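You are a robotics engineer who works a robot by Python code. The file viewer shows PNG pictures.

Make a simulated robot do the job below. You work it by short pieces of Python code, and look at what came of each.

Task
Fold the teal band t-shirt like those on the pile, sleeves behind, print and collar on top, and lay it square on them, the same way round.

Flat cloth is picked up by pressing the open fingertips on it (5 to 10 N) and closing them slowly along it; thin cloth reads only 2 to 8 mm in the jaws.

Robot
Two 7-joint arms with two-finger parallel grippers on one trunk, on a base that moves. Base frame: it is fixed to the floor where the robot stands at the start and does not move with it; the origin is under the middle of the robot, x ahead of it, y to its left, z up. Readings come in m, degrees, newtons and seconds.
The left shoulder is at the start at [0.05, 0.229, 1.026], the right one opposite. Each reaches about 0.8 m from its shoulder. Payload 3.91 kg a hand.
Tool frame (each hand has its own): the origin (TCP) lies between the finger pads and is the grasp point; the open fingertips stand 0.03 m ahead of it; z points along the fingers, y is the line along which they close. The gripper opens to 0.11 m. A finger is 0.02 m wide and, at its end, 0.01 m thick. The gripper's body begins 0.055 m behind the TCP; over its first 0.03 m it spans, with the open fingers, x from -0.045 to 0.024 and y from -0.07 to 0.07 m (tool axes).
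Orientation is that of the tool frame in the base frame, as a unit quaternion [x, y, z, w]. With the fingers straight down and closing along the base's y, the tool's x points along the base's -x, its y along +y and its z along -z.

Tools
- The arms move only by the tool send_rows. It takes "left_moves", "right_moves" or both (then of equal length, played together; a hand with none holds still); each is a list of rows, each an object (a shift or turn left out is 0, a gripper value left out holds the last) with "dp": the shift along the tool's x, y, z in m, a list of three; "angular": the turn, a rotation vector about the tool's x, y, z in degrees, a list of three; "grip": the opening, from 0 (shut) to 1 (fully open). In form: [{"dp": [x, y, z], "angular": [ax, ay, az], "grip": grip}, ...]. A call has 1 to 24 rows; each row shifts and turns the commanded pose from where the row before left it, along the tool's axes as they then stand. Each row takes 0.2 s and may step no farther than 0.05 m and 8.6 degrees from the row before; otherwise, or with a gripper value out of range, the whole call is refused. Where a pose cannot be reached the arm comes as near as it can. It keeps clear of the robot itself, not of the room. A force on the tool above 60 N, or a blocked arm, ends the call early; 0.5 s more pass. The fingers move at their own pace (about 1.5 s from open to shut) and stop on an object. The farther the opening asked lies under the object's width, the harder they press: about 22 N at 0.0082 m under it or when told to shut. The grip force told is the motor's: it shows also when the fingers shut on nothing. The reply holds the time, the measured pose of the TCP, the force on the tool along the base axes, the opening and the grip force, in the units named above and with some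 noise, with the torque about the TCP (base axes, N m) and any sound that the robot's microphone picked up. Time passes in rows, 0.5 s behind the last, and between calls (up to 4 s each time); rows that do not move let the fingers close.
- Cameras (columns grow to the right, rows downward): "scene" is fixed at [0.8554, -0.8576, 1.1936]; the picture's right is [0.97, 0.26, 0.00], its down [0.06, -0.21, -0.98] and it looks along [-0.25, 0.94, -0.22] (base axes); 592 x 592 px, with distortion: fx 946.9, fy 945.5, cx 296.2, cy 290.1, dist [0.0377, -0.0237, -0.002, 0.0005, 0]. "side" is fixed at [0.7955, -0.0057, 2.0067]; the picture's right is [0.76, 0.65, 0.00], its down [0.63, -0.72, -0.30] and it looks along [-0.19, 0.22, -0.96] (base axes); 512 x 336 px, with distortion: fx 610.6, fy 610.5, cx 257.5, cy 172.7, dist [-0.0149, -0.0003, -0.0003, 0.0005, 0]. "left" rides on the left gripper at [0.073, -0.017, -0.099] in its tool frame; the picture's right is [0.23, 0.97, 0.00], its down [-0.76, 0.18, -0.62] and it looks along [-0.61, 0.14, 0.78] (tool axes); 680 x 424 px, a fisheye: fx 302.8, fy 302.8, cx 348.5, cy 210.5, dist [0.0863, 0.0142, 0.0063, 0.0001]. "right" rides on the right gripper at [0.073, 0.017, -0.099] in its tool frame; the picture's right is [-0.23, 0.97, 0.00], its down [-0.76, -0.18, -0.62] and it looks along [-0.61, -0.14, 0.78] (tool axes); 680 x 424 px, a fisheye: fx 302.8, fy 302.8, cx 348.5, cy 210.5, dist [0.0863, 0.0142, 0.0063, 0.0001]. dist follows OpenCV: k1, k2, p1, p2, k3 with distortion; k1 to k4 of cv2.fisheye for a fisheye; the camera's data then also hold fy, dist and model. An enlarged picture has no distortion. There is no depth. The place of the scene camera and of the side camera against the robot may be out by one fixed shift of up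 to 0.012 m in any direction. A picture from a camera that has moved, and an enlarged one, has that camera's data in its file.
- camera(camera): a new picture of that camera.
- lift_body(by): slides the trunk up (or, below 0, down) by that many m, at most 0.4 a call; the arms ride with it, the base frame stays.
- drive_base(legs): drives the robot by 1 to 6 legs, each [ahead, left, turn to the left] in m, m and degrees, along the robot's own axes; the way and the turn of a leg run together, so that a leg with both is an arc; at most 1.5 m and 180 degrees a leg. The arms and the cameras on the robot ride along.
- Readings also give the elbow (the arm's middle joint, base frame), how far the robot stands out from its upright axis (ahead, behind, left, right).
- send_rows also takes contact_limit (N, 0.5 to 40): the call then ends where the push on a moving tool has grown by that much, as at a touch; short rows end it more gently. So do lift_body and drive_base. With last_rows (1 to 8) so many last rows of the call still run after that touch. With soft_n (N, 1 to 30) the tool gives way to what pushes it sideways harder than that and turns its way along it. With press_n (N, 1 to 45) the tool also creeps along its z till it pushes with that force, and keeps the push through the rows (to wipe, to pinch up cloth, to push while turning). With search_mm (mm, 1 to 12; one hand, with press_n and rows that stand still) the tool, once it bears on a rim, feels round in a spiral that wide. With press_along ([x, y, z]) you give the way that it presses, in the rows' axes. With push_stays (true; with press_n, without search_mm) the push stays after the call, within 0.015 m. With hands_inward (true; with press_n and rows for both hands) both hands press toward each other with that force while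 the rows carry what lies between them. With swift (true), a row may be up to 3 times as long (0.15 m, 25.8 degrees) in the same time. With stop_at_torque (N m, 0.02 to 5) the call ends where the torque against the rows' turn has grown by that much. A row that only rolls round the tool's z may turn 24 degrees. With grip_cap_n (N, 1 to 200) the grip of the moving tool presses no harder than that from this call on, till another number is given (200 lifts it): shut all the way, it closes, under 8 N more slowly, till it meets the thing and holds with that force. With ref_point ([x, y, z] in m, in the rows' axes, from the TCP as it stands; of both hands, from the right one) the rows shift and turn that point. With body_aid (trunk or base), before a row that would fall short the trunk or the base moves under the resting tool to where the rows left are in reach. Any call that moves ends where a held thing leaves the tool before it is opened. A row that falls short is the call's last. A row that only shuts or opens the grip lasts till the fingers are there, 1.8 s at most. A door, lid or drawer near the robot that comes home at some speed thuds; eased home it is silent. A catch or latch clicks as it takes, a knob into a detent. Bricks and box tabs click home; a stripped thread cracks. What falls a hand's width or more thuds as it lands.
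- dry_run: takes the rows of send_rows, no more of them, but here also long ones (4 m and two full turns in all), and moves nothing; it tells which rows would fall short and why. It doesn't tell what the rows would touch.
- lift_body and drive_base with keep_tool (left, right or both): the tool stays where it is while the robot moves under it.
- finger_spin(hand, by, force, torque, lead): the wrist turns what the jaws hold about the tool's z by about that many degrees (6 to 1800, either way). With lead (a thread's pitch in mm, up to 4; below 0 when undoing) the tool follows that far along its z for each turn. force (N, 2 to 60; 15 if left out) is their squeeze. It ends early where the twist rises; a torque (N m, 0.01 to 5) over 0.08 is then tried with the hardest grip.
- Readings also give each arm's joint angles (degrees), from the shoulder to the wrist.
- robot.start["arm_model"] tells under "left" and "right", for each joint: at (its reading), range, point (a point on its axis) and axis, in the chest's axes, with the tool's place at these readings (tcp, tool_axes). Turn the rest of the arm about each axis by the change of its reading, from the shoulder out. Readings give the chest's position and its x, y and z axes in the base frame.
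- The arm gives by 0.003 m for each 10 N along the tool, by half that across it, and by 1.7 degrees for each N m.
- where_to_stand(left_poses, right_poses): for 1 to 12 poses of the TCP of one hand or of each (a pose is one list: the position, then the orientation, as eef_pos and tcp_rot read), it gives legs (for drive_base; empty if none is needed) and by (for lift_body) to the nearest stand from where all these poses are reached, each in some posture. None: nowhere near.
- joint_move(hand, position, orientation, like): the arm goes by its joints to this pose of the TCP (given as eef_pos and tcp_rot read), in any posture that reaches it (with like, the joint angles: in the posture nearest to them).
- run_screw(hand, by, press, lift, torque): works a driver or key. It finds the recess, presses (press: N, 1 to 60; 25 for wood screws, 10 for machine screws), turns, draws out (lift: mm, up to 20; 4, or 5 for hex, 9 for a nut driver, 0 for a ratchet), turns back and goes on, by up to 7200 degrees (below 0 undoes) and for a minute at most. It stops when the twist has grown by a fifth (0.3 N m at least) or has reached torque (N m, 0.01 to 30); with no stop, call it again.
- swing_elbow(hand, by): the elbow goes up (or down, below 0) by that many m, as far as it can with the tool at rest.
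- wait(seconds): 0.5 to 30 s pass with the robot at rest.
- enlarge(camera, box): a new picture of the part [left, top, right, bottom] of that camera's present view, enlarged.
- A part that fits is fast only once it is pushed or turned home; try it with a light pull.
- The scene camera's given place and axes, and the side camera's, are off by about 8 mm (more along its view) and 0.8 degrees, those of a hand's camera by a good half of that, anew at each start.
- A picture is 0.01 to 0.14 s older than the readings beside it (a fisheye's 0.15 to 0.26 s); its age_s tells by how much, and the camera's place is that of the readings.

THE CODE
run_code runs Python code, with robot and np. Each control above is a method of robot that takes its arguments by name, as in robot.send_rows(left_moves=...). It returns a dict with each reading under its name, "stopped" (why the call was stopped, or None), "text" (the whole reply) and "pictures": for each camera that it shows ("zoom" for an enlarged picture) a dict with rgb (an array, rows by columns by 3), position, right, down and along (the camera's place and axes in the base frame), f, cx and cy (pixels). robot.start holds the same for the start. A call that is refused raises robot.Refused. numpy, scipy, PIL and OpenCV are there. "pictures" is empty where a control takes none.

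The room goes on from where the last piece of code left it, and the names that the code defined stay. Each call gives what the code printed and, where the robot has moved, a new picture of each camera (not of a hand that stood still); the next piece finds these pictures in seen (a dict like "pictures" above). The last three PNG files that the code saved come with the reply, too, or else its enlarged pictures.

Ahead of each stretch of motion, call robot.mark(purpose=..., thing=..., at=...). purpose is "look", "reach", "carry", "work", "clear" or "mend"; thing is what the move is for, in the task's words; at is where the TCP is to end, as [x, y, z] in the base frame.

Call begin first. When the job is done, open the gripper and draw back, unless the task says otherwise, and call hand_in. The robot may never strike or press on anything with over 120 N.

Request:
begin()

```text
The code runs in /workdir/runs/start0.
time_s: 0.0
left_eef_pos: [0.3406, 0.2453, 1.1097]
left_tcp_rot: [0.0, 1.0, -0.001, -0.003]
left_wrist_force: [0.0, 0.0, 0.0]
left_moment: [0.0, 0.0, 0.0]
left_width: 0.1099
left_grasp_force: 0.0
left_joint angles: [-10.0, 137.8, 40.2, 105.7, 142.0, -95.2, 40.1]
left_elbow: [0.1059, 0.428, 1.2579]
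right_eef_pos: [0.4129, -0.0676, 1.0379]
right_tcp_rot: [0.002, 1.0, 0.003, 0.002]
right_wrist_force: [0.0, 0.0, 0.0]
right_moment: [0.0, 0.0, 0.0]
right_width: 0.1099
right_grasp_force: 0.0
right_joint angles: [122.1, 24.9, -93.9, 94.2, -60.3, 97.1, -109.5]
right_elbow: [0.2961, -0.3421, 1.1792]
trunk travel left (down, up): [-0.246, 0.257]
robot x, y, heading: [-0.0013, -0.0026, 0.2]
stands out: [0.46, 0.3, 0.5, 0.4]
chest position: [-0.0002, -0.0, 1.026]
chest axes: [[1.0, 0.0, 0.0], [0.0, 1.0, 0.0], [0.0, 0.0, 1.0]]
at 0 s; pictures: scene, right, left, side
```

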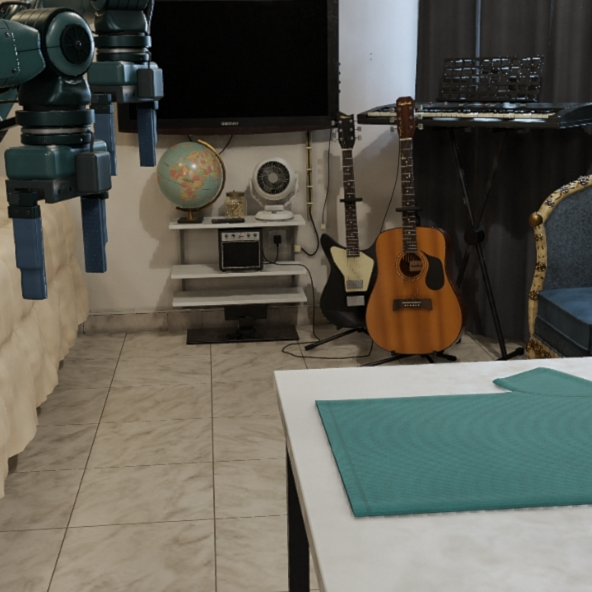

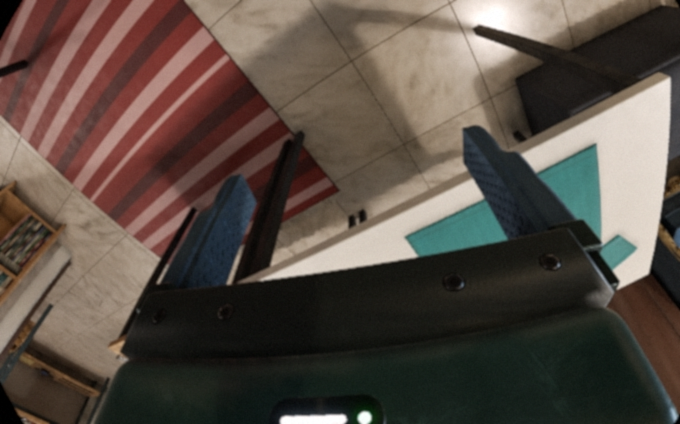

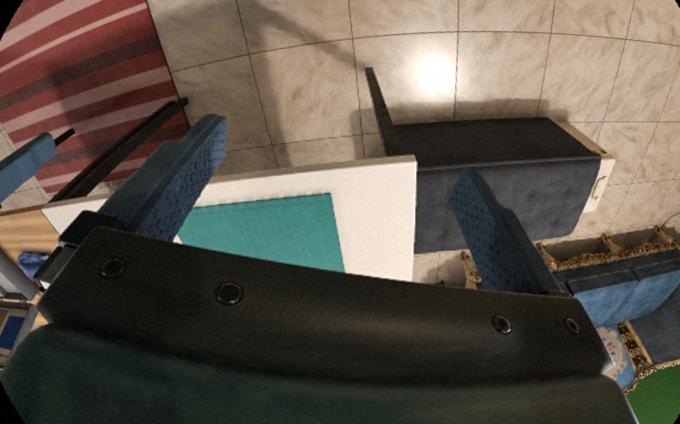

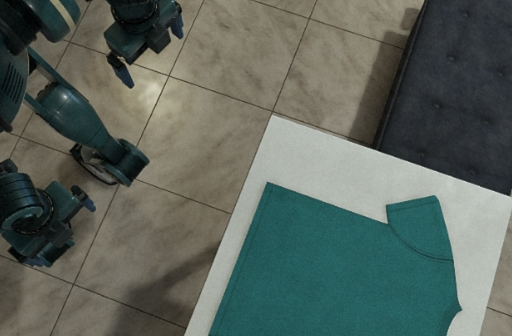

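```python
import json
s=robot.start
print(s.keys())
for k,v in s.items():
    if k not in('pictures','text'): print(k, v)
for n,p in s['pictures'].items():
    print(n,{k:(v if k!='rgb' else v.shape) for k,v in p.items()})
from PIL import Image
for n in ['side','left','right']:
    im=Image.fromarray(s['pictures'][n]['rgb']); im=im.resize((im.width*2,im.height*2),Image.LANCZOS); im.save(f'{n}0.png')
```

```text
dict_keys(['stopped', 'text', 'time_s', 'left_eef_pos', 'left_tcp_rot', 'left_wrist_force', 'left_moment', 'left_width', 'left_grasp_force', 'left_joint angles', 'left_elbow', 'right_eef_pos', 'right_tcp_rot', 'right_wrist_force', 'right_moment', 'right_width', 'right_grasp_force', 'right_joint angles', 'right_elbow', 'trunk travel left (down, up)', 'robot x, y, heading', 'stands out', 'chest position', 'chest axes', 'pictures', 'arm_model'])
stopped None
time_s 0.0
left_eef_pos [0.3406, 0.2453, 1.1097]
left_tcp_rot [0.0, 1.0, -0.001, -0.003]
left_wrist_force [0.0, 0.0, 0.0]
left_moment [0.0, 0.0, 0.0]
left_width 0.1099
left_grasp_force 0.0
left_joint angles [-10.0, 137.8, 40.2, 105.7, 142.0, -95.2, 40.1]
left_elbow [0.1059, 0.428, 1.2579]
right_eef_pos [0.4129, -0.0676, 1.0379]
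right_tcp_rot [0.002, 1.0, 0.003, 0.002]
right_wrist_force [0.0, 0.0, 0.0]
right_moment [0.0, 0.0, 0.0]
right_width 0.1099
right_grasp_force 0.0
right_joint angles [122.1, 24.9, -93.9, 94.2, -60.3, 97.1, -109.5]
right_elbow [0.2961, -0.3421, 1.1792]
trunk travel left (down, up) [-0.246, 0.257]
robot x, y, heading [-0.0013, -0.0026, 0.2]
stands out [0.46, 0.3, 0.5, 0.4]
chest position [-0.0002, -0.0, 1.026]
chest axes [[1.0, 0.0, 0.0], [0.0, 1.0, 0.0], [0.0, 0.0, 1.0]]
arm_model {'left': {'at': [-9.97, 137.81, 40.19, 105.67, 142.04, -95.23, 40.13], 'range': [[-66.0, 170.0], [-23.0, 147.0], [-147.0, 147.0], [2.0, 144.0], [-164.0, 164.0], [-115.0, 115.0], [-172.0, 172.0]], 'point': [[0.05, 0.1646, 0.0], [0.05, 0.229, 0.0], [0.0619, 0.2915, 0.0679], [0.1063, 0.4276, 0.2321], [0.1864, 0.3764, 0.2561], [0.3419, 0.2455, 0.2737], [0.3415, 0.2454, 0.2187]], 'axis': [[0.0, -1.0, 0.0], [0.9849, 0.0, -0.1732], [-0.1283, -0.6716, -0.7297], [0.5468, 0.566, -0.617], [-0.762, 0.6418, -0.0865], [-0.6446, -0.7645, 0.0055], [0.0071, 0.0012, 1.0]], 'slides': [False, False, False, False, False, False, False], 'tcp': [0.3405, 0.2452, 0.0837], 'tool_axes': [[-1.0, 0.0001, 0.0071], [0.0001, 1.0, -0.0012], [-0.0071, -0.0012, -1.0]]}, 'right': {'at': [122.11, 24.92, -93.88, 94.24, -60.29, 97.11, -109.51], 'range': [[-66.0, 170.0], [-23.0, 147.0], [-147.0, 147.0], [2.0, 144.0], [-164.0, 164.0], [-115.0, 115.0], [-172.0, 172.0]], 'point': [[0.05, -0.1646, 0.0], [0.05, -0.229, 0.0], [0.1214, -0.2682, 0.0448], [0.296, -0.3415, 0.1527], [0.344, -0.259, 0.1751], [0.4121, -0.0685, 0.2016], [0.4123, -0.0682, 0.1466]], 'axis': [[0.0, -1.0, 0.0], [0.5315, 0.0, -0.8471], [0.7682, -0.4213, 0.482], [-0.5061, 0.0613, 0.8603], [0.3341, 0.9335, 0.1301], [-0.9414, 0.3372, -0.0019], [0.0039, 0.0053, -1.0]], 'slides':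 [False, False, False, False, False, False, False], 'tcp': [0.4129, -0.0675, 0.0116], 'tool_axes': [[-1.0, 0.0035, -0.0039], [0.0035, 1.0, 0.0053], [0.0039, 0.0053, -1.0]]}}
scene {'position': array([ 0.8554, -0.8576,  1.1936]), 'right': array([0.9658, 0.2592, 0.    ]), 'down': array([ 0.057 , -0.2125, -0.9755]), 'along': array([-0.2529,  0.9421, -0.2201]), 'f': 946.9, 'cx': 296.2, 'cy': 290.1, 'fy': 945.5, 'dist': array([ 0.0377, -0.0237, -0.002 ,  0.0005,  0.    ]), 'model': 'radial', 'age_s': 0.086, 'rgb': (592, 592, 3)}
right {'position': array([ 0.3392, -0.0508,  1.1365]), 'right': array([0.2307, 0.973 , 0.0059]), 'down': array([ 0.7581, -0.1835,  0.6258]), 'along': array([ 0.6099, -0.1399, -0.7799]), 'f': 302.8, 'cx': 348.5, 'cy': 210.5, 'fy': 302.8, 'dist': array([0.0863, 0.0142, 0.0063, 0.0001]), 'model': 'fisheye', 'age_s': 0.192, 'rgb': (424, 680, 3)}
left {'position': array([0.2683, 0.2283, 1.2091]), 'right': array([-2.268e-01,  9.740e-01,  2.000e-04]), 'down': array([0.7656, 0.1781, 0.6182]), 'along': array([ 0.6021,  0.1404, -0.786 ]), 'f': 302.8, 'cx': 348.5, 'cy': 210.5, 'fy': 302.8, 'dist': array([0.0863, 0.0142, 0.0063, 0.0001]), 'model': 'fisheye', 'age_s': 0.229, 'rgb': (424, 680, 3)}
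side {'position': array([ 0.7955, -0.0057,  2.0067]), 'right': array([0.7562, 0.6543, 0.    ]), 'down': array([ 0.6252, -0.7225, -0.2953]), 'along': array([-0.1932,  0.2233, -0.9554]), 'f': 610.6, 'cx': 257.5, 'cy': 172.7, 'fy': 610.5, 'dist': array([-0.0149, -0.0003, -0.0003,  0.0005,  0.    ]), 'model': 'radial', 'age_s': 0.113, 'rgb': (336, 512, 3)}
at 0 s; pictures: side0.png, left0.png, right0.png
```

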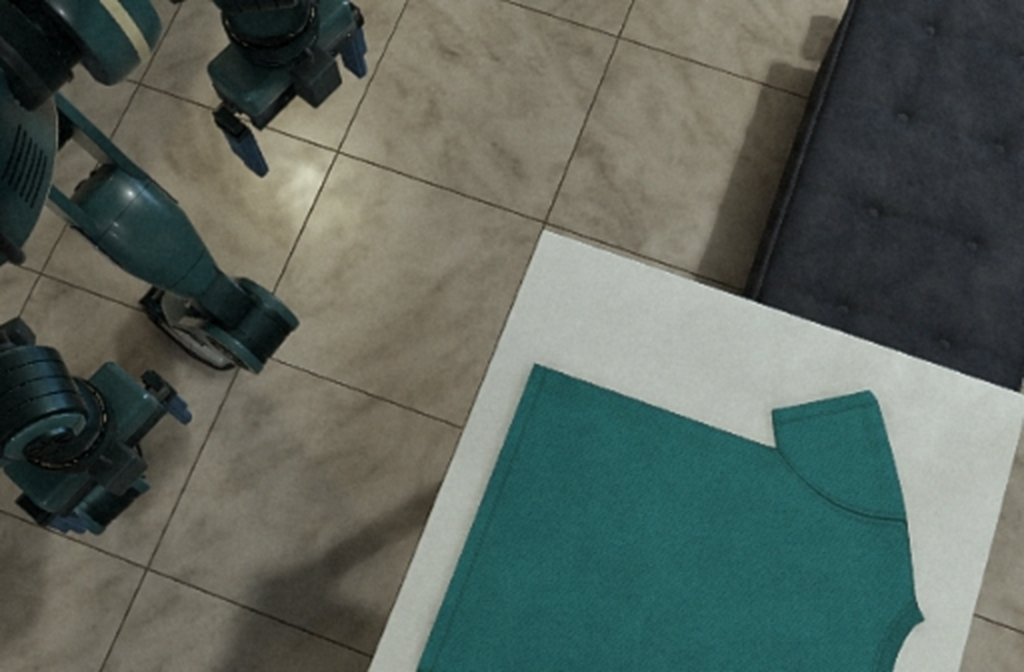

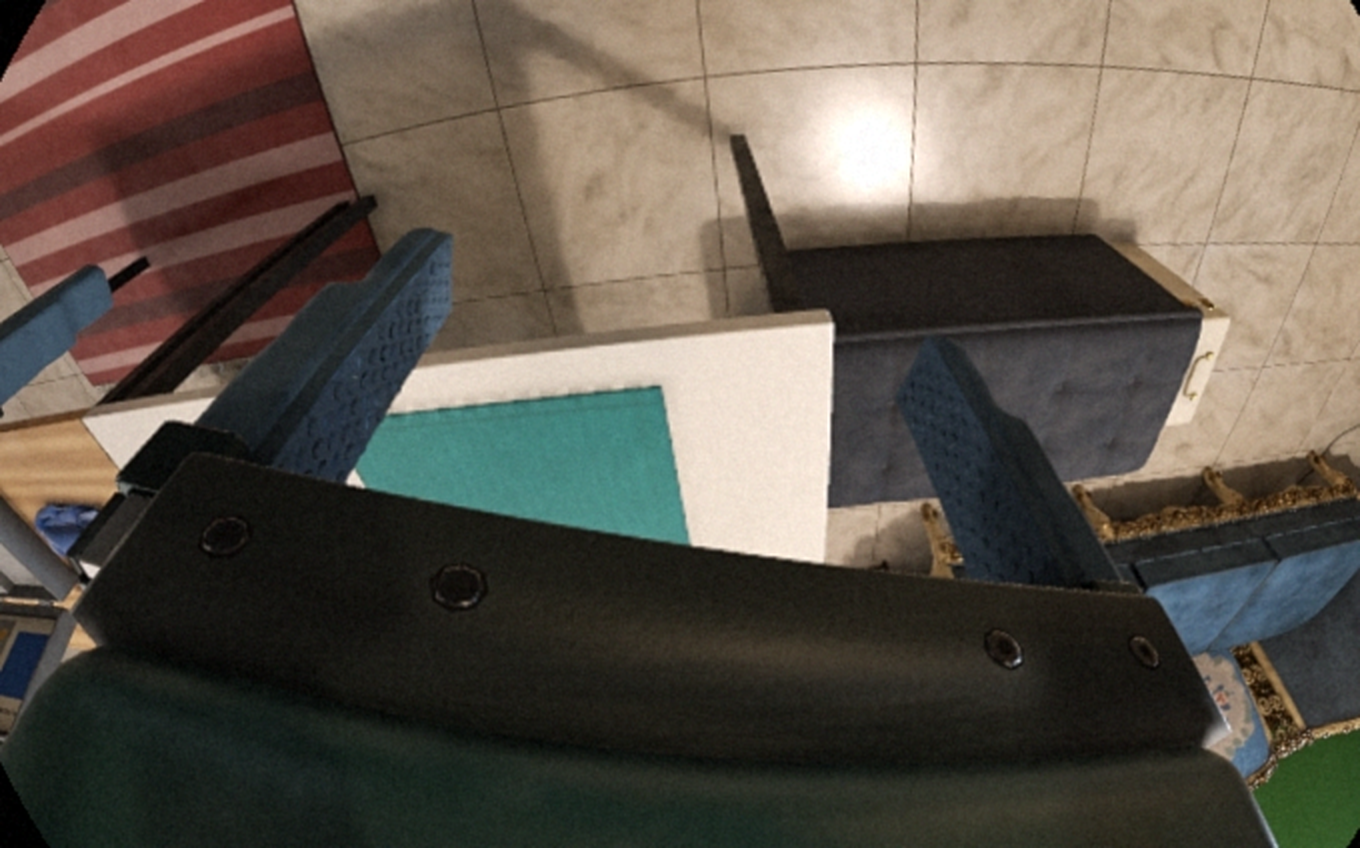

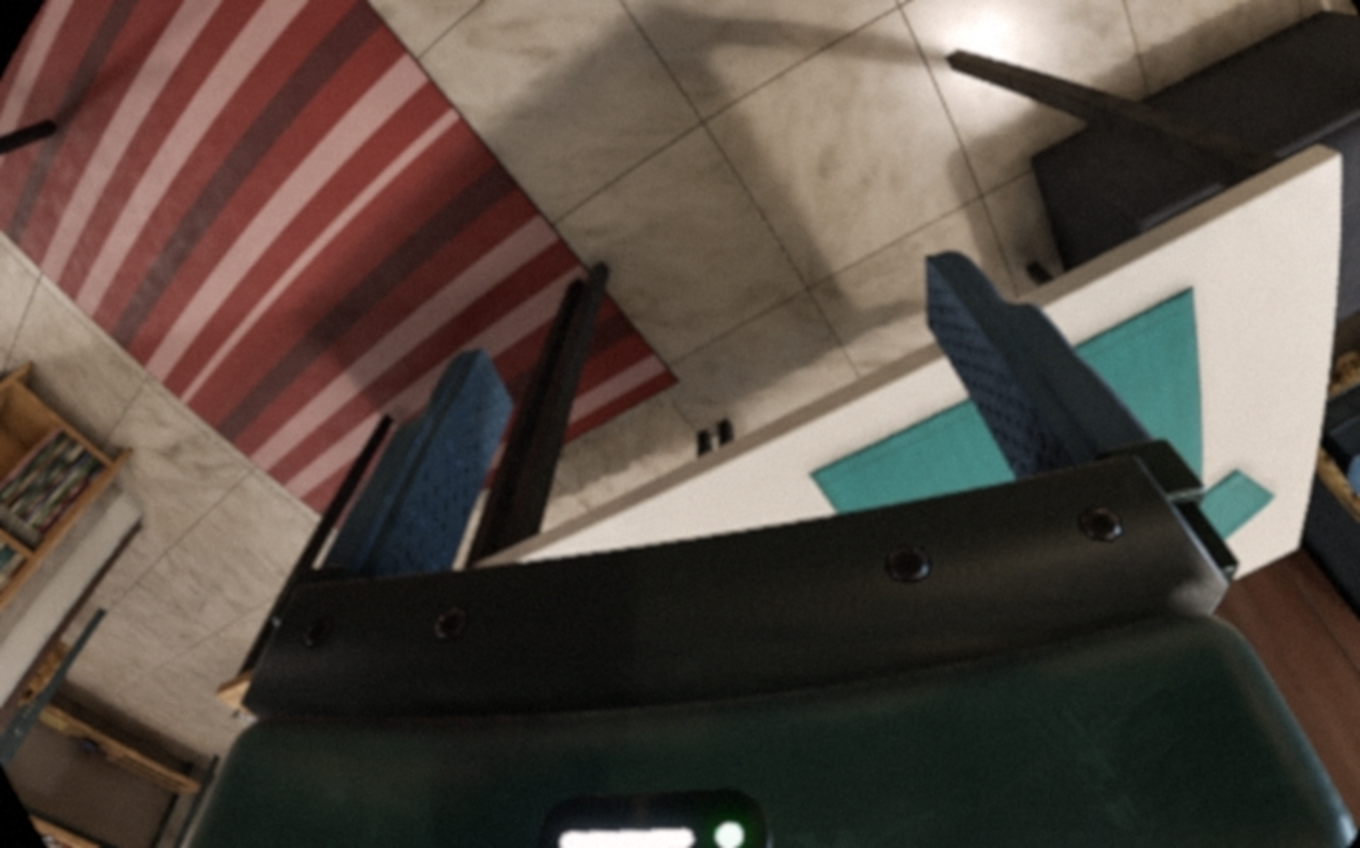

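```python
import cv2
from scipy.spatial.transform import Rotation as R
def ray(p,uv):
    uv=np.atleast_2d(np.array(uv,float))
    K=np.array([[p['f'],0,p['cx']],[0,p.get('fy',p['f']),p['cy']],[0,0,1]])
    m=p.get('model',None)
    if m=='fisheye':
        x=(uv[:,0]-p['cx'])/p['f']; y=(uv[:,1]-p['cy'])/p['fy']
        td=np.hypot(x,y); th=td.copy(); k=p['dist']
        for _ in range(30):
            f=th*(1+k[0]*th**2+k[1]*th**4+k[2]*th**6+k[3]*th**8)-td
            df=1+3*k[0]*th**2+5*k[1]*th**4+7*k[2]*th**6+9*k[3]*th**8
            th-=f/df
        sc=np.sin(th)/np.maximum(td,1e-9)
        d=np.stack([x*sc,y*sc,np.cos(th)],1)
    elif m=='radial':
        n=cv2.undistortPoints(uv.reshape(-1,1,2),K,np.array(p['dist'],float)).reshape(-1,2)
        d=np.c_[n,np.ones(len(n))]
    else:
        d=np.c_[(uv[:,0]-p['cx'])/p['f'],(uv[:,1]-p['cy'])/p.get('fy',p['f']),np.ones(len(uv))]
    M=np.stack([p['right'],p['down'],p['along']])
    d=d@M
    return d/np.linalg.norm(d,axis=1,keepdims=True)
def onz(p,uv,z):
    d=ray(p,uv); o=np.array(p['position'])
    t=(z-o[2])/d[:,2]
    r=o+d*t[:,None]
    return r if len(r)>1 else r[0]
def proj(p,P):
    P=np.atleast_2d(np.array(P,float))
    M=np.stack([p['right'],p['down'],p['along']])
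    c=(P-np.array(p['position']))@M.T
    m=p.get('model',None); fy=p.get('fy',p['f'])
    if m=='fisheye':
        r=np.hypot(c[:,0],c[:,1]); th=np.arctan2(r,c[:,2]); k=p['dist']
        td=th*(1+k[0]*th**2+k[1]*th**4+k[2]*th**6+k[3]*th**8)
        x=c[:,0]/np.maximum(r,1e-9)*td; y=c[:,1]/np.maximum(r,1e-9)*td
    else:
        x=c[:,0]/c[:,2]; y=c[:,1]/c[:,2]
        if m=='radial':
            k1,k2,p1,p2,k3=p['dist']; r2=x*x+y*y
            ra=1+k1*r2+k2*r2**2+k3*r2**3
            x,y=x*ra+2*p1*x*y+p2*(r2+2*x*x), y*ra+p1*(r2+2*y*y)+2*p2*x*y
        x=np.where(c[:,2]>0,x,-1e3)
    return np.stack([x*p['f']+p['cx'],y*fy+p['cy']],1)
def tri(obs):
    A=np.zeros((3,3));b=np.zeros(3); L=[]
    for p,uv in obs:
        d=ray(p,uv)[0];o=np.array(p['position']);Q=np.eye(3)-np.outer(d,d);A+=Q;b+=Q@o;L.append((Q,o))
    X=np.linalg.solve(A,b)
    return X,[round(float(np.linalg.norm(Q@(X-o))),4) for Q,o in L]
def ortho(p,z,xr,yr,res=0.002,grid=0.1):
    # picture: up=+x, left=+y
    xs=np.arange(xr[1],xr[0],-res); ys=np.arange(yr[1],yr[0],-res)
    X,Y=np.meshgrid(xs,ys,indexing='ij')
    uv=proj(p,np.c_[X.ravel(),Y.ravel(),np.full(X.size,z)]).astype(np.float32)
    im=cv2.remap(np.ascontiguousarray(p['rgb']),uv[:,0].reshape(X.shape),uv[:,1].reshape(X.shape),cv2.INTER_CUBIC)
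    if grid:
        ov=im.copy()
        for x in np.arange(np.ceil(xr[0]/grid)*grid,xr[1],grid):
            r=int(round((xr[1]-x)/res)); cv2.line(ov,(0,r),(im.shape[1],r),(255,255,0),1); cv2.putText(im,f'{x:.2f}',(2,r-2),0,0.4,(255,0,0),1);cv2.putText(ov,f'{x:.2f}',(2,r-2),0,0.4,(255,0,0),1)
        for y in np.arange(np.ceil(yr[0]/grid)*grid,yr[1],grid):
            c=int(round((yr[1]-y)/res)); cv2.line(ov,(c,0),(c,im.shape[0]),(255,255,0),1); cv2.putText(im,f'{y:.2f}',(c+2,12),0,0.4,(255,0,0),1);cv2.putText(ov,f'{y:.2f}',(c+2,12),0,0.4,(255,0,0),1)
        im=cv2.addWeighted(im,0.7,ov,0.3,0)
    return im
P0=s['pictures']
np.set_printoptions(precision=4,suppress=True)
print('table corner',tri([(P0['scene'],(274.5,371)),(P0['side'],(272,114))]), tri([(P0['scene'],(274.5,371)),(P0['side'],(272,114)),(P0['left'],(416,161)),(P0['right'],(670,77))]))
print('hem left',tri([(P0['scene'],(316,401)),(P0['side'],(267,182))]),tri([(P0['scene'],(316,401)),(P0['side'],(267,182)),(P0['left'],(330.5,193.5)),(P0['right'],(596,144))]))
print('hem right',tri([(P0['scene'],(355,517)),(P0['right'],(405,237))]))
print('sleeve',tri([(P0['scene'],(494,381)),(P0['side'],(386,205))]),tri([(P0['scene'],(541,367)),(P0['side'],(436,195))]))
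z=robot.enlarge(camera='left',box=[0,170,130,330])
z2=robot.enlarge(camera='scene',box=[280,340,592,540])
```

```text
table corner (array([0.4837, 0.4035, 0.7766]), [0.0005, 0.0005]) (array([0.4829, 0.3987, 0.7763]), [0.0031, 0.0046, 0.0105, 0.0042])
hem left (array([0.5766, 0.2783, 0.7818]), [0.0005, 0.0005]) (array([0.5753, 0.2734, 0.782 ]), [0.0031, 0.0047, 0.0102, 0.0037])
hem right (array([ 0.6927, -0.0371,  0.7824]), [0.0007, 0.0007])
sleeve (array([0.7952, 0.399 , 0.7894]), [0.0009, 0.0009]) (array([0.8581, 0.4837, 0.7888]), [0.0016, 0.0016])
at 0 s; pictures: 002_zoom.png, 003_zoom.png
```

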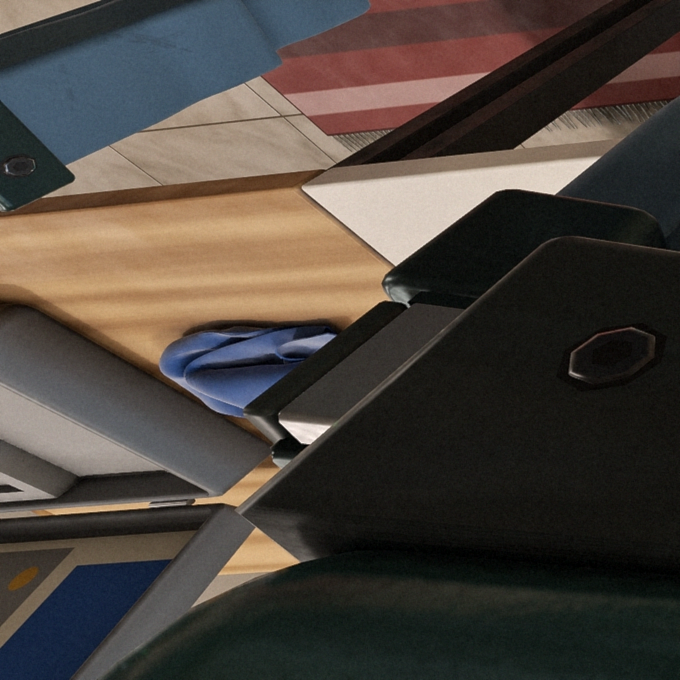

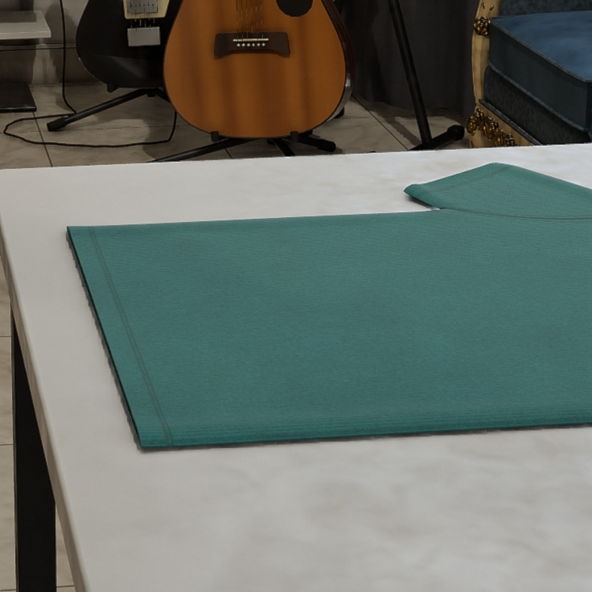

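```python
ims=[ortho(P0[n],0.78,(0.2,1.6),(-1.1,0.8),0.0025) for n in ['side','scene','left','right']]
Image.fromarray(np.vstack([np.hstack(ims[:2]),np.hstack(ims[2:])])).save('o.png')
z=robot.enlarge(camera='side',box=[240,130,512,336]); Image.fromarray(z['pictures']['zoom']['rgb']).save('z1.png')
z=robot.enlarge(camera='right',box=[0,200,240,424]); Image.fromarray(z['pictures']['zoom']['rgb']).save('z2.png')
```

```text
at 0 s; pictures: o.png, z1.png, z2.png
```

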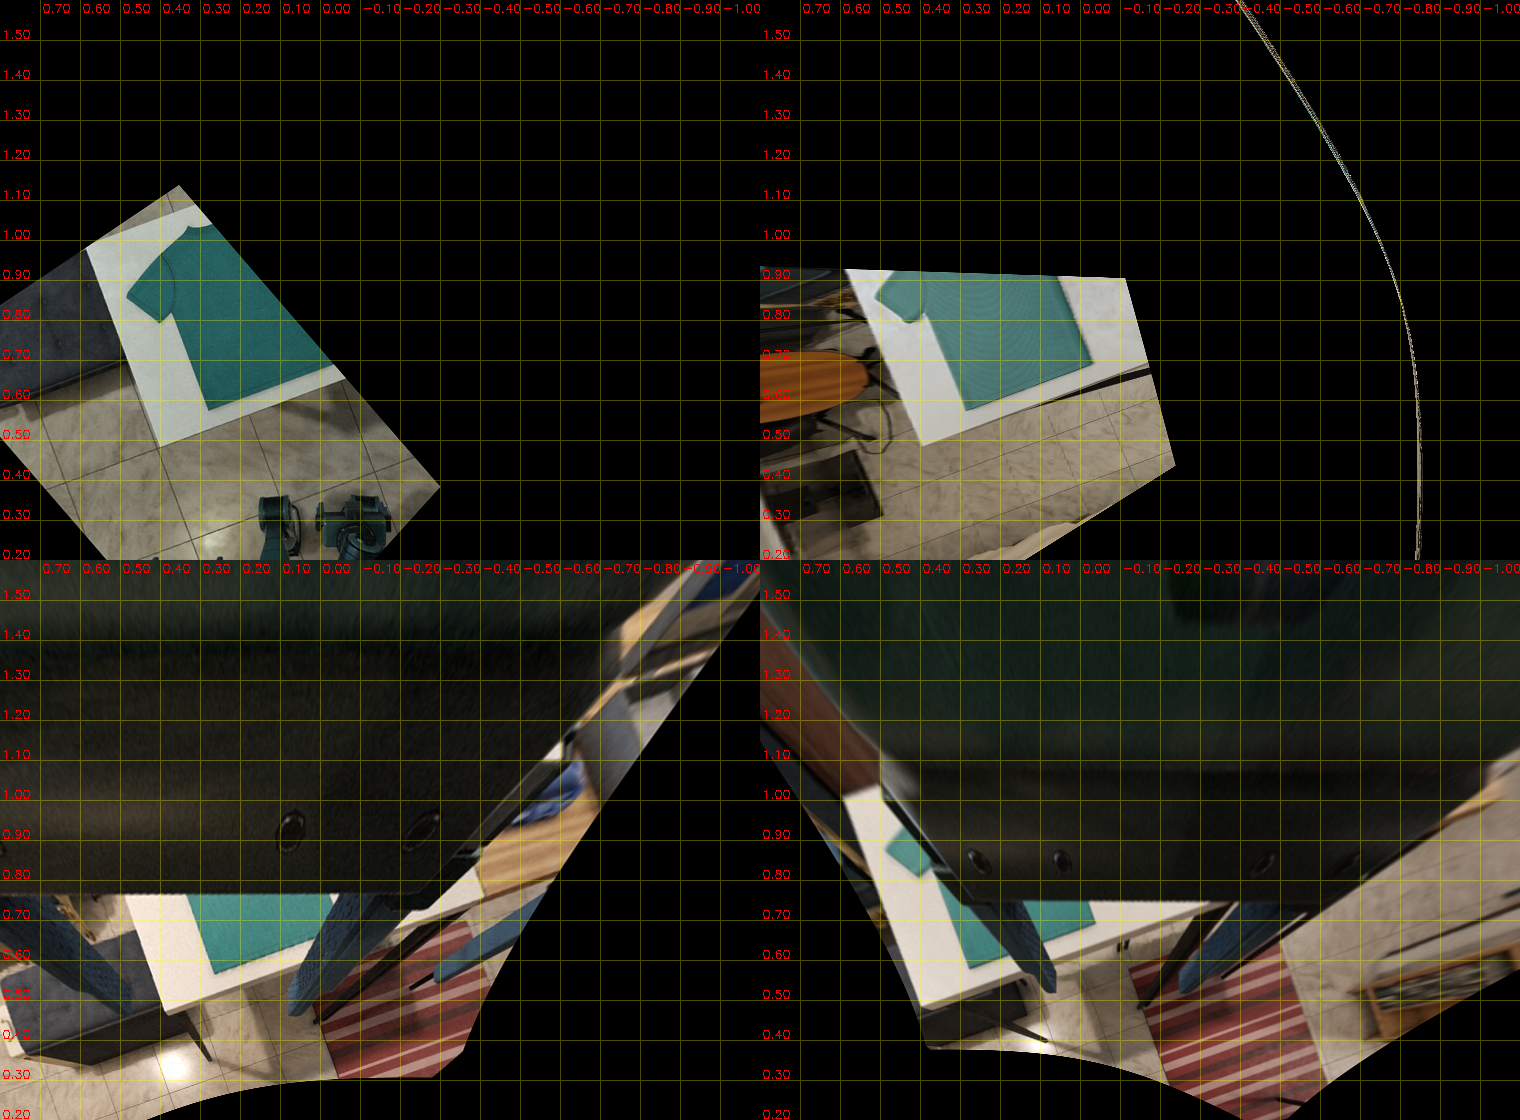

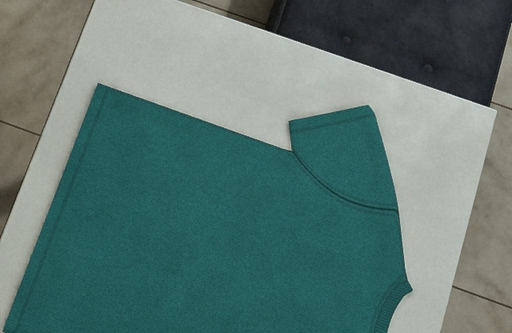

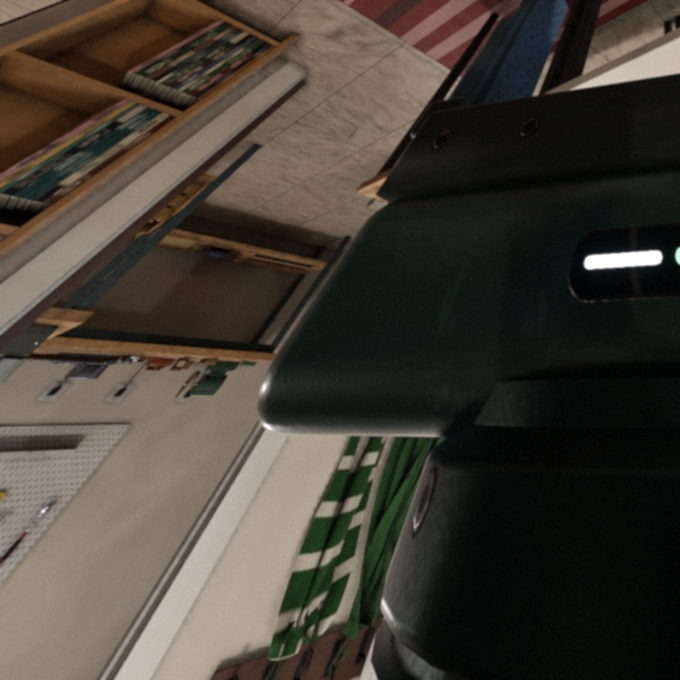

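```python
z=robot.enlarge(camera='side',box=[0,0,200,280]); Image.fromarray(z['pictures']['zoom']['rgb']).resize((z['pictures']['zoom']['rgb'].shape[1]*2,z['pictures']['zoom']['rgb'].shape[0]*2),Image.LANCZOS).save('z1.png')
sd=P0['side']
for uv in [(148,160),(130,186),(75,150),(112,183)]:
    print(uv,onz(sd,uv,0.05),onz(sd,uv,0.2),onz(sd,uv,0.3))
for uv in [(25,75),(25,90),(12,130)]:
    print(uv,onz(sd,uv,0.7),onz(sd,uv,0.9),onz(sd,uv,1.05))
ZT=0.777
c0=onz(sd,(272,114),ZT); c1=onz(sd,(186,334),ZT); c2=onz(sd,(511,197),ZT)
print(c0,c1,c2,np.degrees(np.arctan2(*(c2-c0)[1::-1])),np.degrees(np.arctan2(*(c0-c1)[1::-1]))-90, np.linalg.norm(c2-c0))
print(onz(P0['left'],(41.5,208),ZT))
def qdown(yaw,tilt=0):
    return (R.from_euler('z',yaw,degrees=True)*R.from_euler('y',-tilt,degrees=True)*R.from_quat([0,1,0,0]))
a=np.radians(20.4); U=np.array([np.cos(a),np.sin(a),0]); V=np.array([-np.sin(a),np.cos(a),0])
O=np.array([0.635,0.12,0.0])
def W(u,v,z): return O+u*U+v*V+np.array([0,0,z])
for tilt in (0,20,35):
    r=robot.where_to_stand(left_poses=[list(W(0.03,0.15,0.81))+list(qdown(20.4).as_quat()),list(W(0.42,0.08,0.81))+list(qdown(20.4,tilt).as_quat())],right_poses=[list(W(0.03,-0.15,0.81))+list(qdown(20.4).as_quat()),list(W(0.42,-0.08,0.81))+list(qdown(20.4,tilt).as_quat())])
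    print(tilt,r['text'])
```

```text
(148, 160) [0.0907 0.2435 0.05  ] [0.1447 0.2244 0.2   ] [0.1808 0.2117 0.3   ]
(130, 186) [0.1087 0.1383 0.05  ] [0.1613 0.1272 0.2   ] [0.1964 0.1199 0.3   ]
(75, 150) [-0.1221  0.1068  0.05  ] [-0.0518  0.0981  0.2   ] [-0.0049  0.0924  0.3   ]
(112, 183) [0.0558 0.1063 0.05  ] [0.1125 0.0977 0.2   ] [0.1503 0.092  0.3   ]
(25, 75) [-0.0425  0.1228  0.7   ] [0.0857 0.1031 0.9   ] [0.1819 0.0884 1.05  ]
(25, 90) [-0.0138  0.0964  0.7   ] [0.1101 0.0808 0.9   ] [0.203  0.0691 1.05  ]
(12, 130) [0.0378 0.0084 0.7   ] [0.1538 0.0062 0.9   ] [0.2407 0.0046 1.05  ]
[0.4833 0.4033 0.777 ] [ 0.6569 -0.0588  0.777 ] [0.9816 0.5876 0.777 ] 20.297644712072657 20.594155177144714 0.5312781370414046
[ 0.7577 -0.4087  0.777 ]
0 legs: None
by: None
20 legs: None
by: None
35 legs: [[0.45, 0.0, 0.0], [0.0, 0.0, 30.0]]
by: 0.1
at 0 s; pictures: scene, side, z1.png
```

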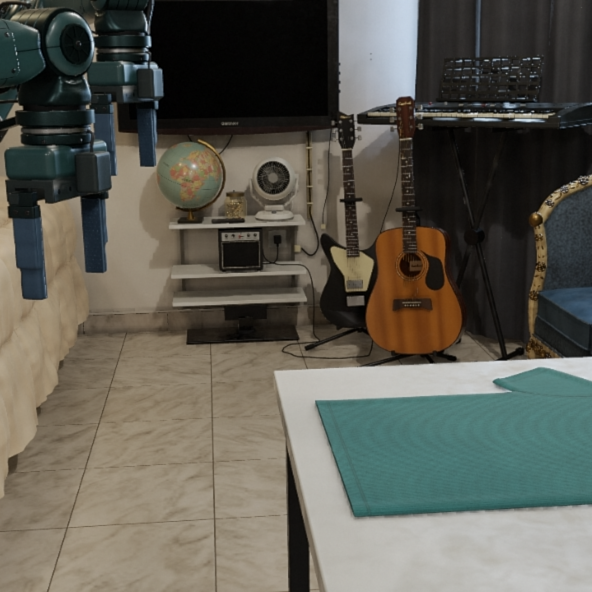

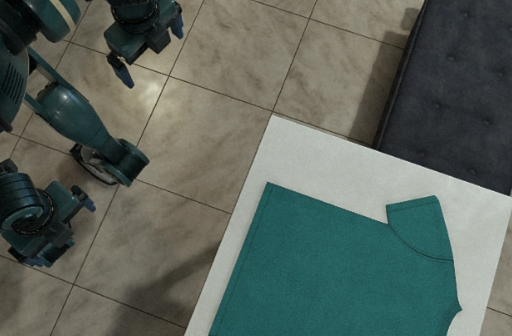

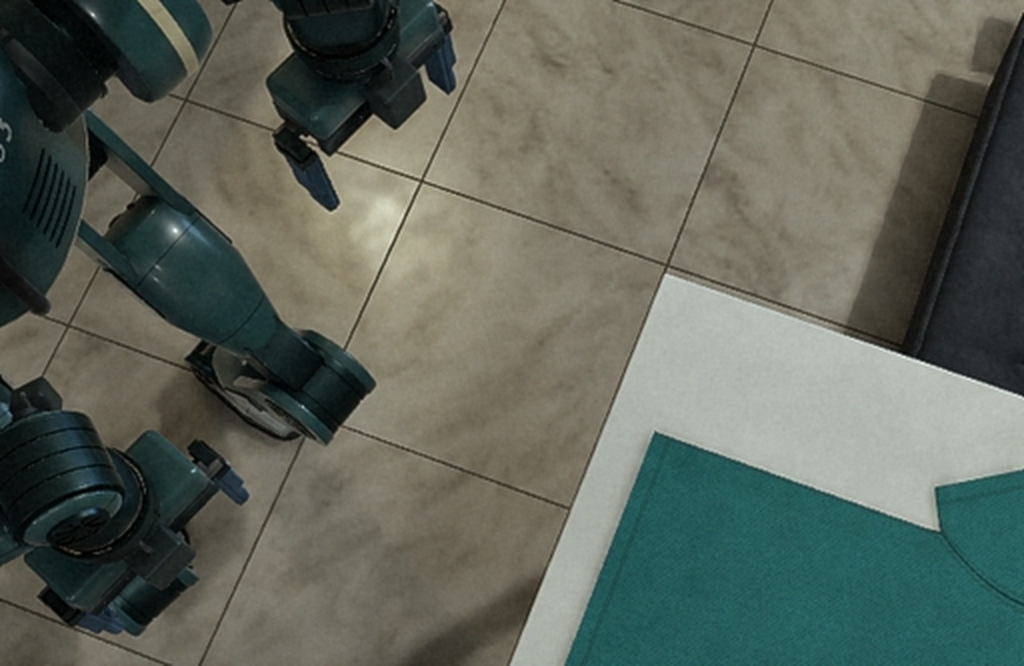

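```python
def stand(r):
    if r.get('legs') is None: return None
    x,y,h=0,0,0
    for l in r['legs']:
        x+=l[0]*np.cos(h)-l[1]*np.sin(h); y+=l[0]*np.sin(h)+l[1]*np.cos(h); h+=np.radians(l[2])
    p=np.array([x,y,0])-O
    return round(p@U,3),round(p@V,3),round(np.degrees(h),1),r['by']
for tilt in (0,20,35,50):
  for u in (0.2,0.3,0.35,0.4,0.45,0.5):
    r=robot.where_to_stand(left_poses=[list(W(u,0.1,0.81))+list(qdown(20.4,tilt).as_quat())],right_poses=[list(W(u,-0.1,0.81))+list(qdown(20.4,tilt).as_quat())])
    print(tilt,u,r['legs'],stand(r))
print((c0-O)@U,(c0-O)@V)
```

```text
0 0.2 [[0.375, 0.0, 0.0], [0.0, 0.0, 15.0]] (np.float64(-0.286), np.float64(-0.022), np.float64(15.0), 0.0)
0 0.3 [[0.45, 0.0, 0.0], [0.0, 0.0, 15.0]] (np.float64(-0.215), np.float64(-0.048), np.float64(15.0), 0.0)
0 0.35 [[0.45, 0.0, 0.0], [0.0, 0.0, 15.0]] (np.float64(-0.215), np.float64(-0.048), np.float64(15.0), 0.0)
0 0.4 None None
0 0.45 None None
0 0.5 None None
20 0.2 [[0.375, 0.0, 0.0]] (np.float64(-0.286), np.float64(-0.022), np.float64(0.0), 0.0)
20 0.3 [[0.45, 0.0, 0.0], [0.0, 0.0, 15.0]] (np.float64(-0.215), np.float64(-0.048), np.float64(15.0), 0.0)
20 0.35 [[0.45, 0.0, 0.0], [0.0, 0.0, 15.0]] (np.float64(-0.215), np.float64(-0.048), np.float64(15.0), 0.0)
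20 0.4 [[0.45, 0.0, 0.0], [0.0, 0.0, 15.0]] (np.float64(-0.215), np.float64(-0.048), np.float64(15.0), 0.0)
20 0.45 None None
20 0.5 None None
35 0.2 [[0.3, 0.075, 0.0]] (np.float64(-0.33), np.float64(0.075), np.float64(0.0), 0.0)
35 0.3 [[0.375, 0.0, 0.0], [0.0, 0.0, 15.0]] (np.float64(-0.286), np.float64(-0.022), np.float64(15.0), 0.0)
35 0.35 [[0.45, 0.0, 0.0], [0.0, 0.0, 15.0]] (np.float64(-0.215), np.float64(-0.048), np.float64(15.0), 0.0)
35 0.4 [[0.45, 0.0, 0.0], [0.0, 0.0, 15.0]] (np.float64(-0.215), np.float64(-0.048), np.float64(15.0), 0.0)
35 0.45 [[0.45, 0.0, 0.0], [0.0, 0.0, 15.0]] (np.float64(-0.215), np.float64(-0.048), np.float64(15.0), 0.0)
35 0.5 None None
50 0.2 [[0.225, 0.15, 0.0]] (np.float64(-0.374), np.float64(0.171), np.float64(0.0), 0.0)
50 0.3 [[0.3, 0.075, 0.0], [0.0, 0.0, 15.0]] (np.float64(-0.33), np.float64(0.075), np.float64(15.0), 0.0)
50 0.35 [[0.375, 0.0, 0.0], [0.0, 0.0, 15.0]] (np.float64(-0.286), np.float64(-0.022), np.float64(15.0), -0.1)
50 0.4 [[0.45, 0.0, 0.0], [0.0, 0.0, 15.0]] (np.float64(-0.215), np.float64(-0.048), np.float64(15.0), 0.0)
50 0.45 [[0.45, 0.0, 0.0], [0.0, 0.0, 15.0]] (np.float64(-0.215), np.float64(-0.048), np.float64(15.0), -0.1)
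50 0.5 [[0.45, 0.0, 0.0], [0.0, 0.0, 15.0]] (np.float64(-0.215), np.float64(-0.048), np.float64(15.0), -0.1)
-0.043454577695070294 0.3183940016694266
at 0 s; pictures: scene, side
```

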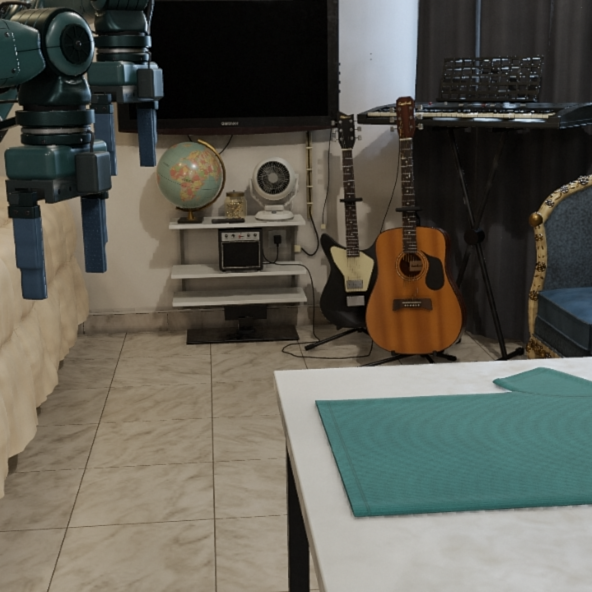

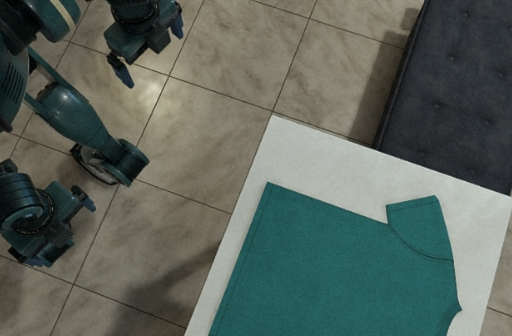

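```python
def arc_to(cur,u,v,head):
    x,y,h=cur
    t=W(u,v,0); d=np.array([t[0]-x,t[1]-y]); th=np.radians(head-h); m=np.radians(h)+th/2
    k=1 if abs(th)<1e-6 else (th/2)/np.sin(th/2)
    return [float(k*(d[0]*np.cos(m)+d[1]*np.sin(m))),float(k*(-d[0]*np.sin(m)+d[1]*np.cos(m))),float(head-h)]
leg=arc_to(s['robot x, y, heading'],-0.29,-0.02,20.4); print(leg)
robot.mark(purpose='reach',thing='teal band t-shirt',at=[float(v) for v in W(0.12,-0.09,1.04)])
r=robot.drive_base(legs=[leg]); print(r['text'])
def UV(p):
    p=np.array(p,float); q=p-O
    return np.array([q@U,q@V,p[2]])
print(UV(r['robot x, y, heading'][:2]+[0]))
```

```text
[0.367870860204892, -0.0640250290605499, 20.2]
time_s: 2.6
left_eef_pos: [0.6101, 0.3462, 1.1096]
left_tcp_rot: [-0.172, 0.985, -0.001, -0.003]
left_wrist_force: [0.1, 0.2, -0.1]
left_moment: [-0.02, 0.01, -0.01]
left_width: 0.1099
left_grasp_force: 0.1
left_joint angles: [-10.0, 137.8, 40.2, 105.7, 142.0, -95.2, 40.1]
left_elbow: [0.328, 0.4378, 1.258]
right_eef_pos: [0.7839, 0.0763, 1.0376]
right_tcp_rot: [-0.17, 0.985, 0.003, 0.001]
right_wrist_force: [0.2, 0.1, -0.1]
right_moment: [-0.01, 0.03, 0.0]
right_width: 0.1099
right_grasp_force: 0.2
right_joint angles: [122.1, 24.9, -93.9, 94.2, -60.3, 97.1, -109.5]
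right_elbow: [0.767, -0.2211, 1.1791]
trunk travel left (down, up): [-0.246, 0.257]
robot x, y, heading: [0.3726, 0.0024, 19.8]
stands out: [0.46, 0.3, 0.5, 0.4]
chest position: [0.3724, -0.0001, 1.0261]
chest axes: [[0.941, 0.3384, -0.0001], [-0.3384, 0.941, 0.0], [0.0001, 0.0, 1.0]]
[-0.2869 -0.0188  0.    ]
at 3 s; pictures: scene, right, left, side
```

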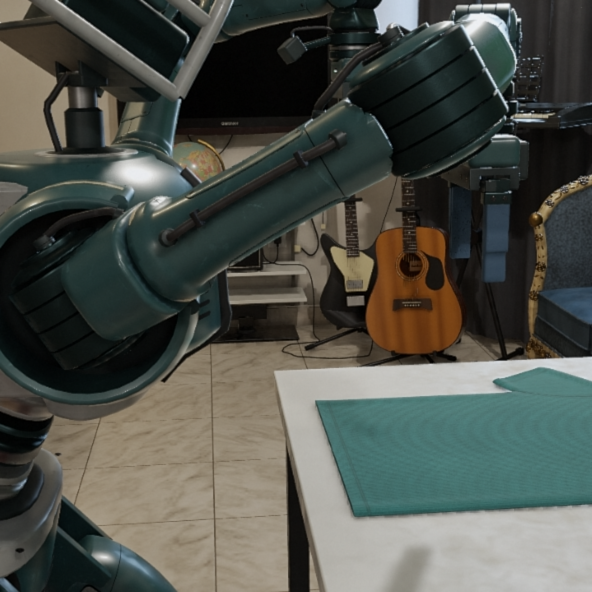

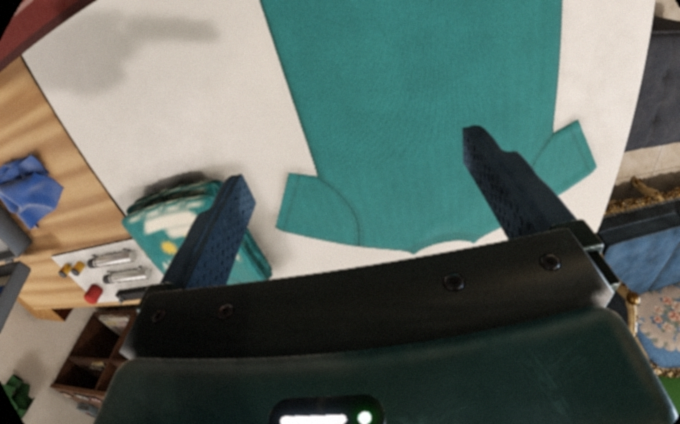

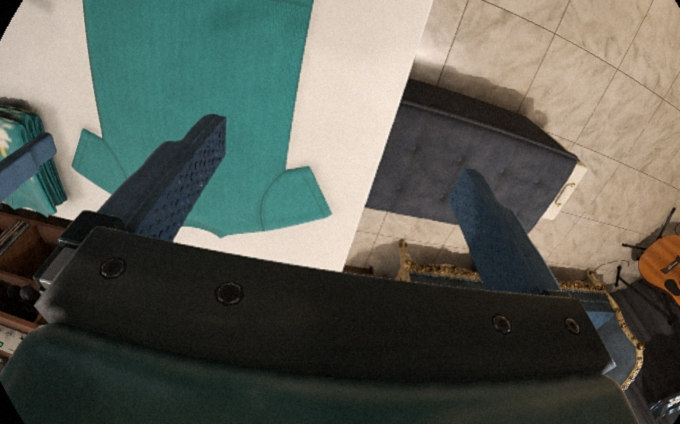

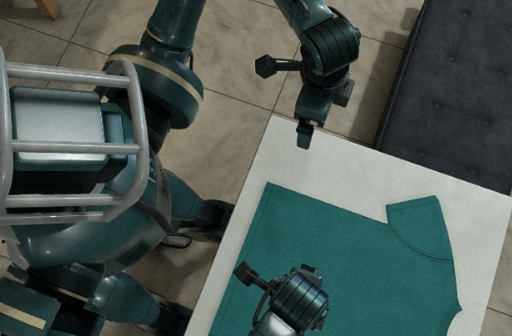

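```python
P1=seen
def orthoT(p,z,ur,vr,res=0.001,grid=0.05):
    us=np.arange(ur[1],ur[0],-res); vs=np.arange(vr[1],vr[0],-res)
    A,B=np.meshgrid(us,vs,indexing='ij')
    Pw=O+A.reshape(-1,1)*U+B.reshape(-1,1)*V+np.array([0,0,z])
    uv=proj(p,Pw).astype(np.float32)
    im=cv2.remap(np.ascontiguousarray(p['rgb']),uv[:,0].reshape(A.shape),uv[:,1].reshape(A.shape),cv2.INTER_CUBIC)
    if grid:
        ov=im.copy()
        for x in np.arange(np.ceil(ur[0]/grid)*grid,ur[1],grid):
            r=int(round((ur[1]-x)/res)); cv2.line(ov,(0,r),(im.shape[1],r),(255,255,0),1)
            for i in (im,ov): cv2.putText(i,f'{x:.2f}',(2,r-2),0,0.4,(255,0,0),1)
        for y in np.arange(np.ceil(vr[0]/grid)*grid,vr[1],grid):
            c=int(round((vr[1]-y)/res)); cv2.line(ov,(c,0),(c,im.shape[0]),(255,255,0),1)
            for i in (im,ov): cv2.putText(i,f'{y:.2f}',(c+2,12),0,0.4,(255,0,0),1)
        im=cv2.addWeighted(im,0.75,ov,0.25,0)
    return im
zr=robot.enlarge(camera='right',box=[110,150,290,310])['pictures']['zoom']; Image.fromarray(zr['rgb']).save('z1.png')
zl=robot.enlarge(camera='left',box=[0,85,120,230])['pictures']['zoom']; Image.fromarray(zl['rgb']).save('z2.png')
Image.fromarray(np.vstack([orthoT(P1[n],0.78,(-0.08,0.55),(-0.65,0.4)) for n in ('right','left')])).save('o.png')
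print({k:v for k,v in zr.items() if k!='rgb'})
```

```text
{'position': array([0.7088, 0.0671, 1.1364]), 'right': array([-0.1121,  0.9936,  0.0057]), 'down': array([0.7756, 0.0839, 0.6256]), 'along': array([ 0.6211,  0.0745, -0.7802]), 'f': 894.8, 'cx': 854.5, 'cy': 267.9, 'age_s': 0.186}
at 3 s; pictures: z1.png, z2.png, o.png
```

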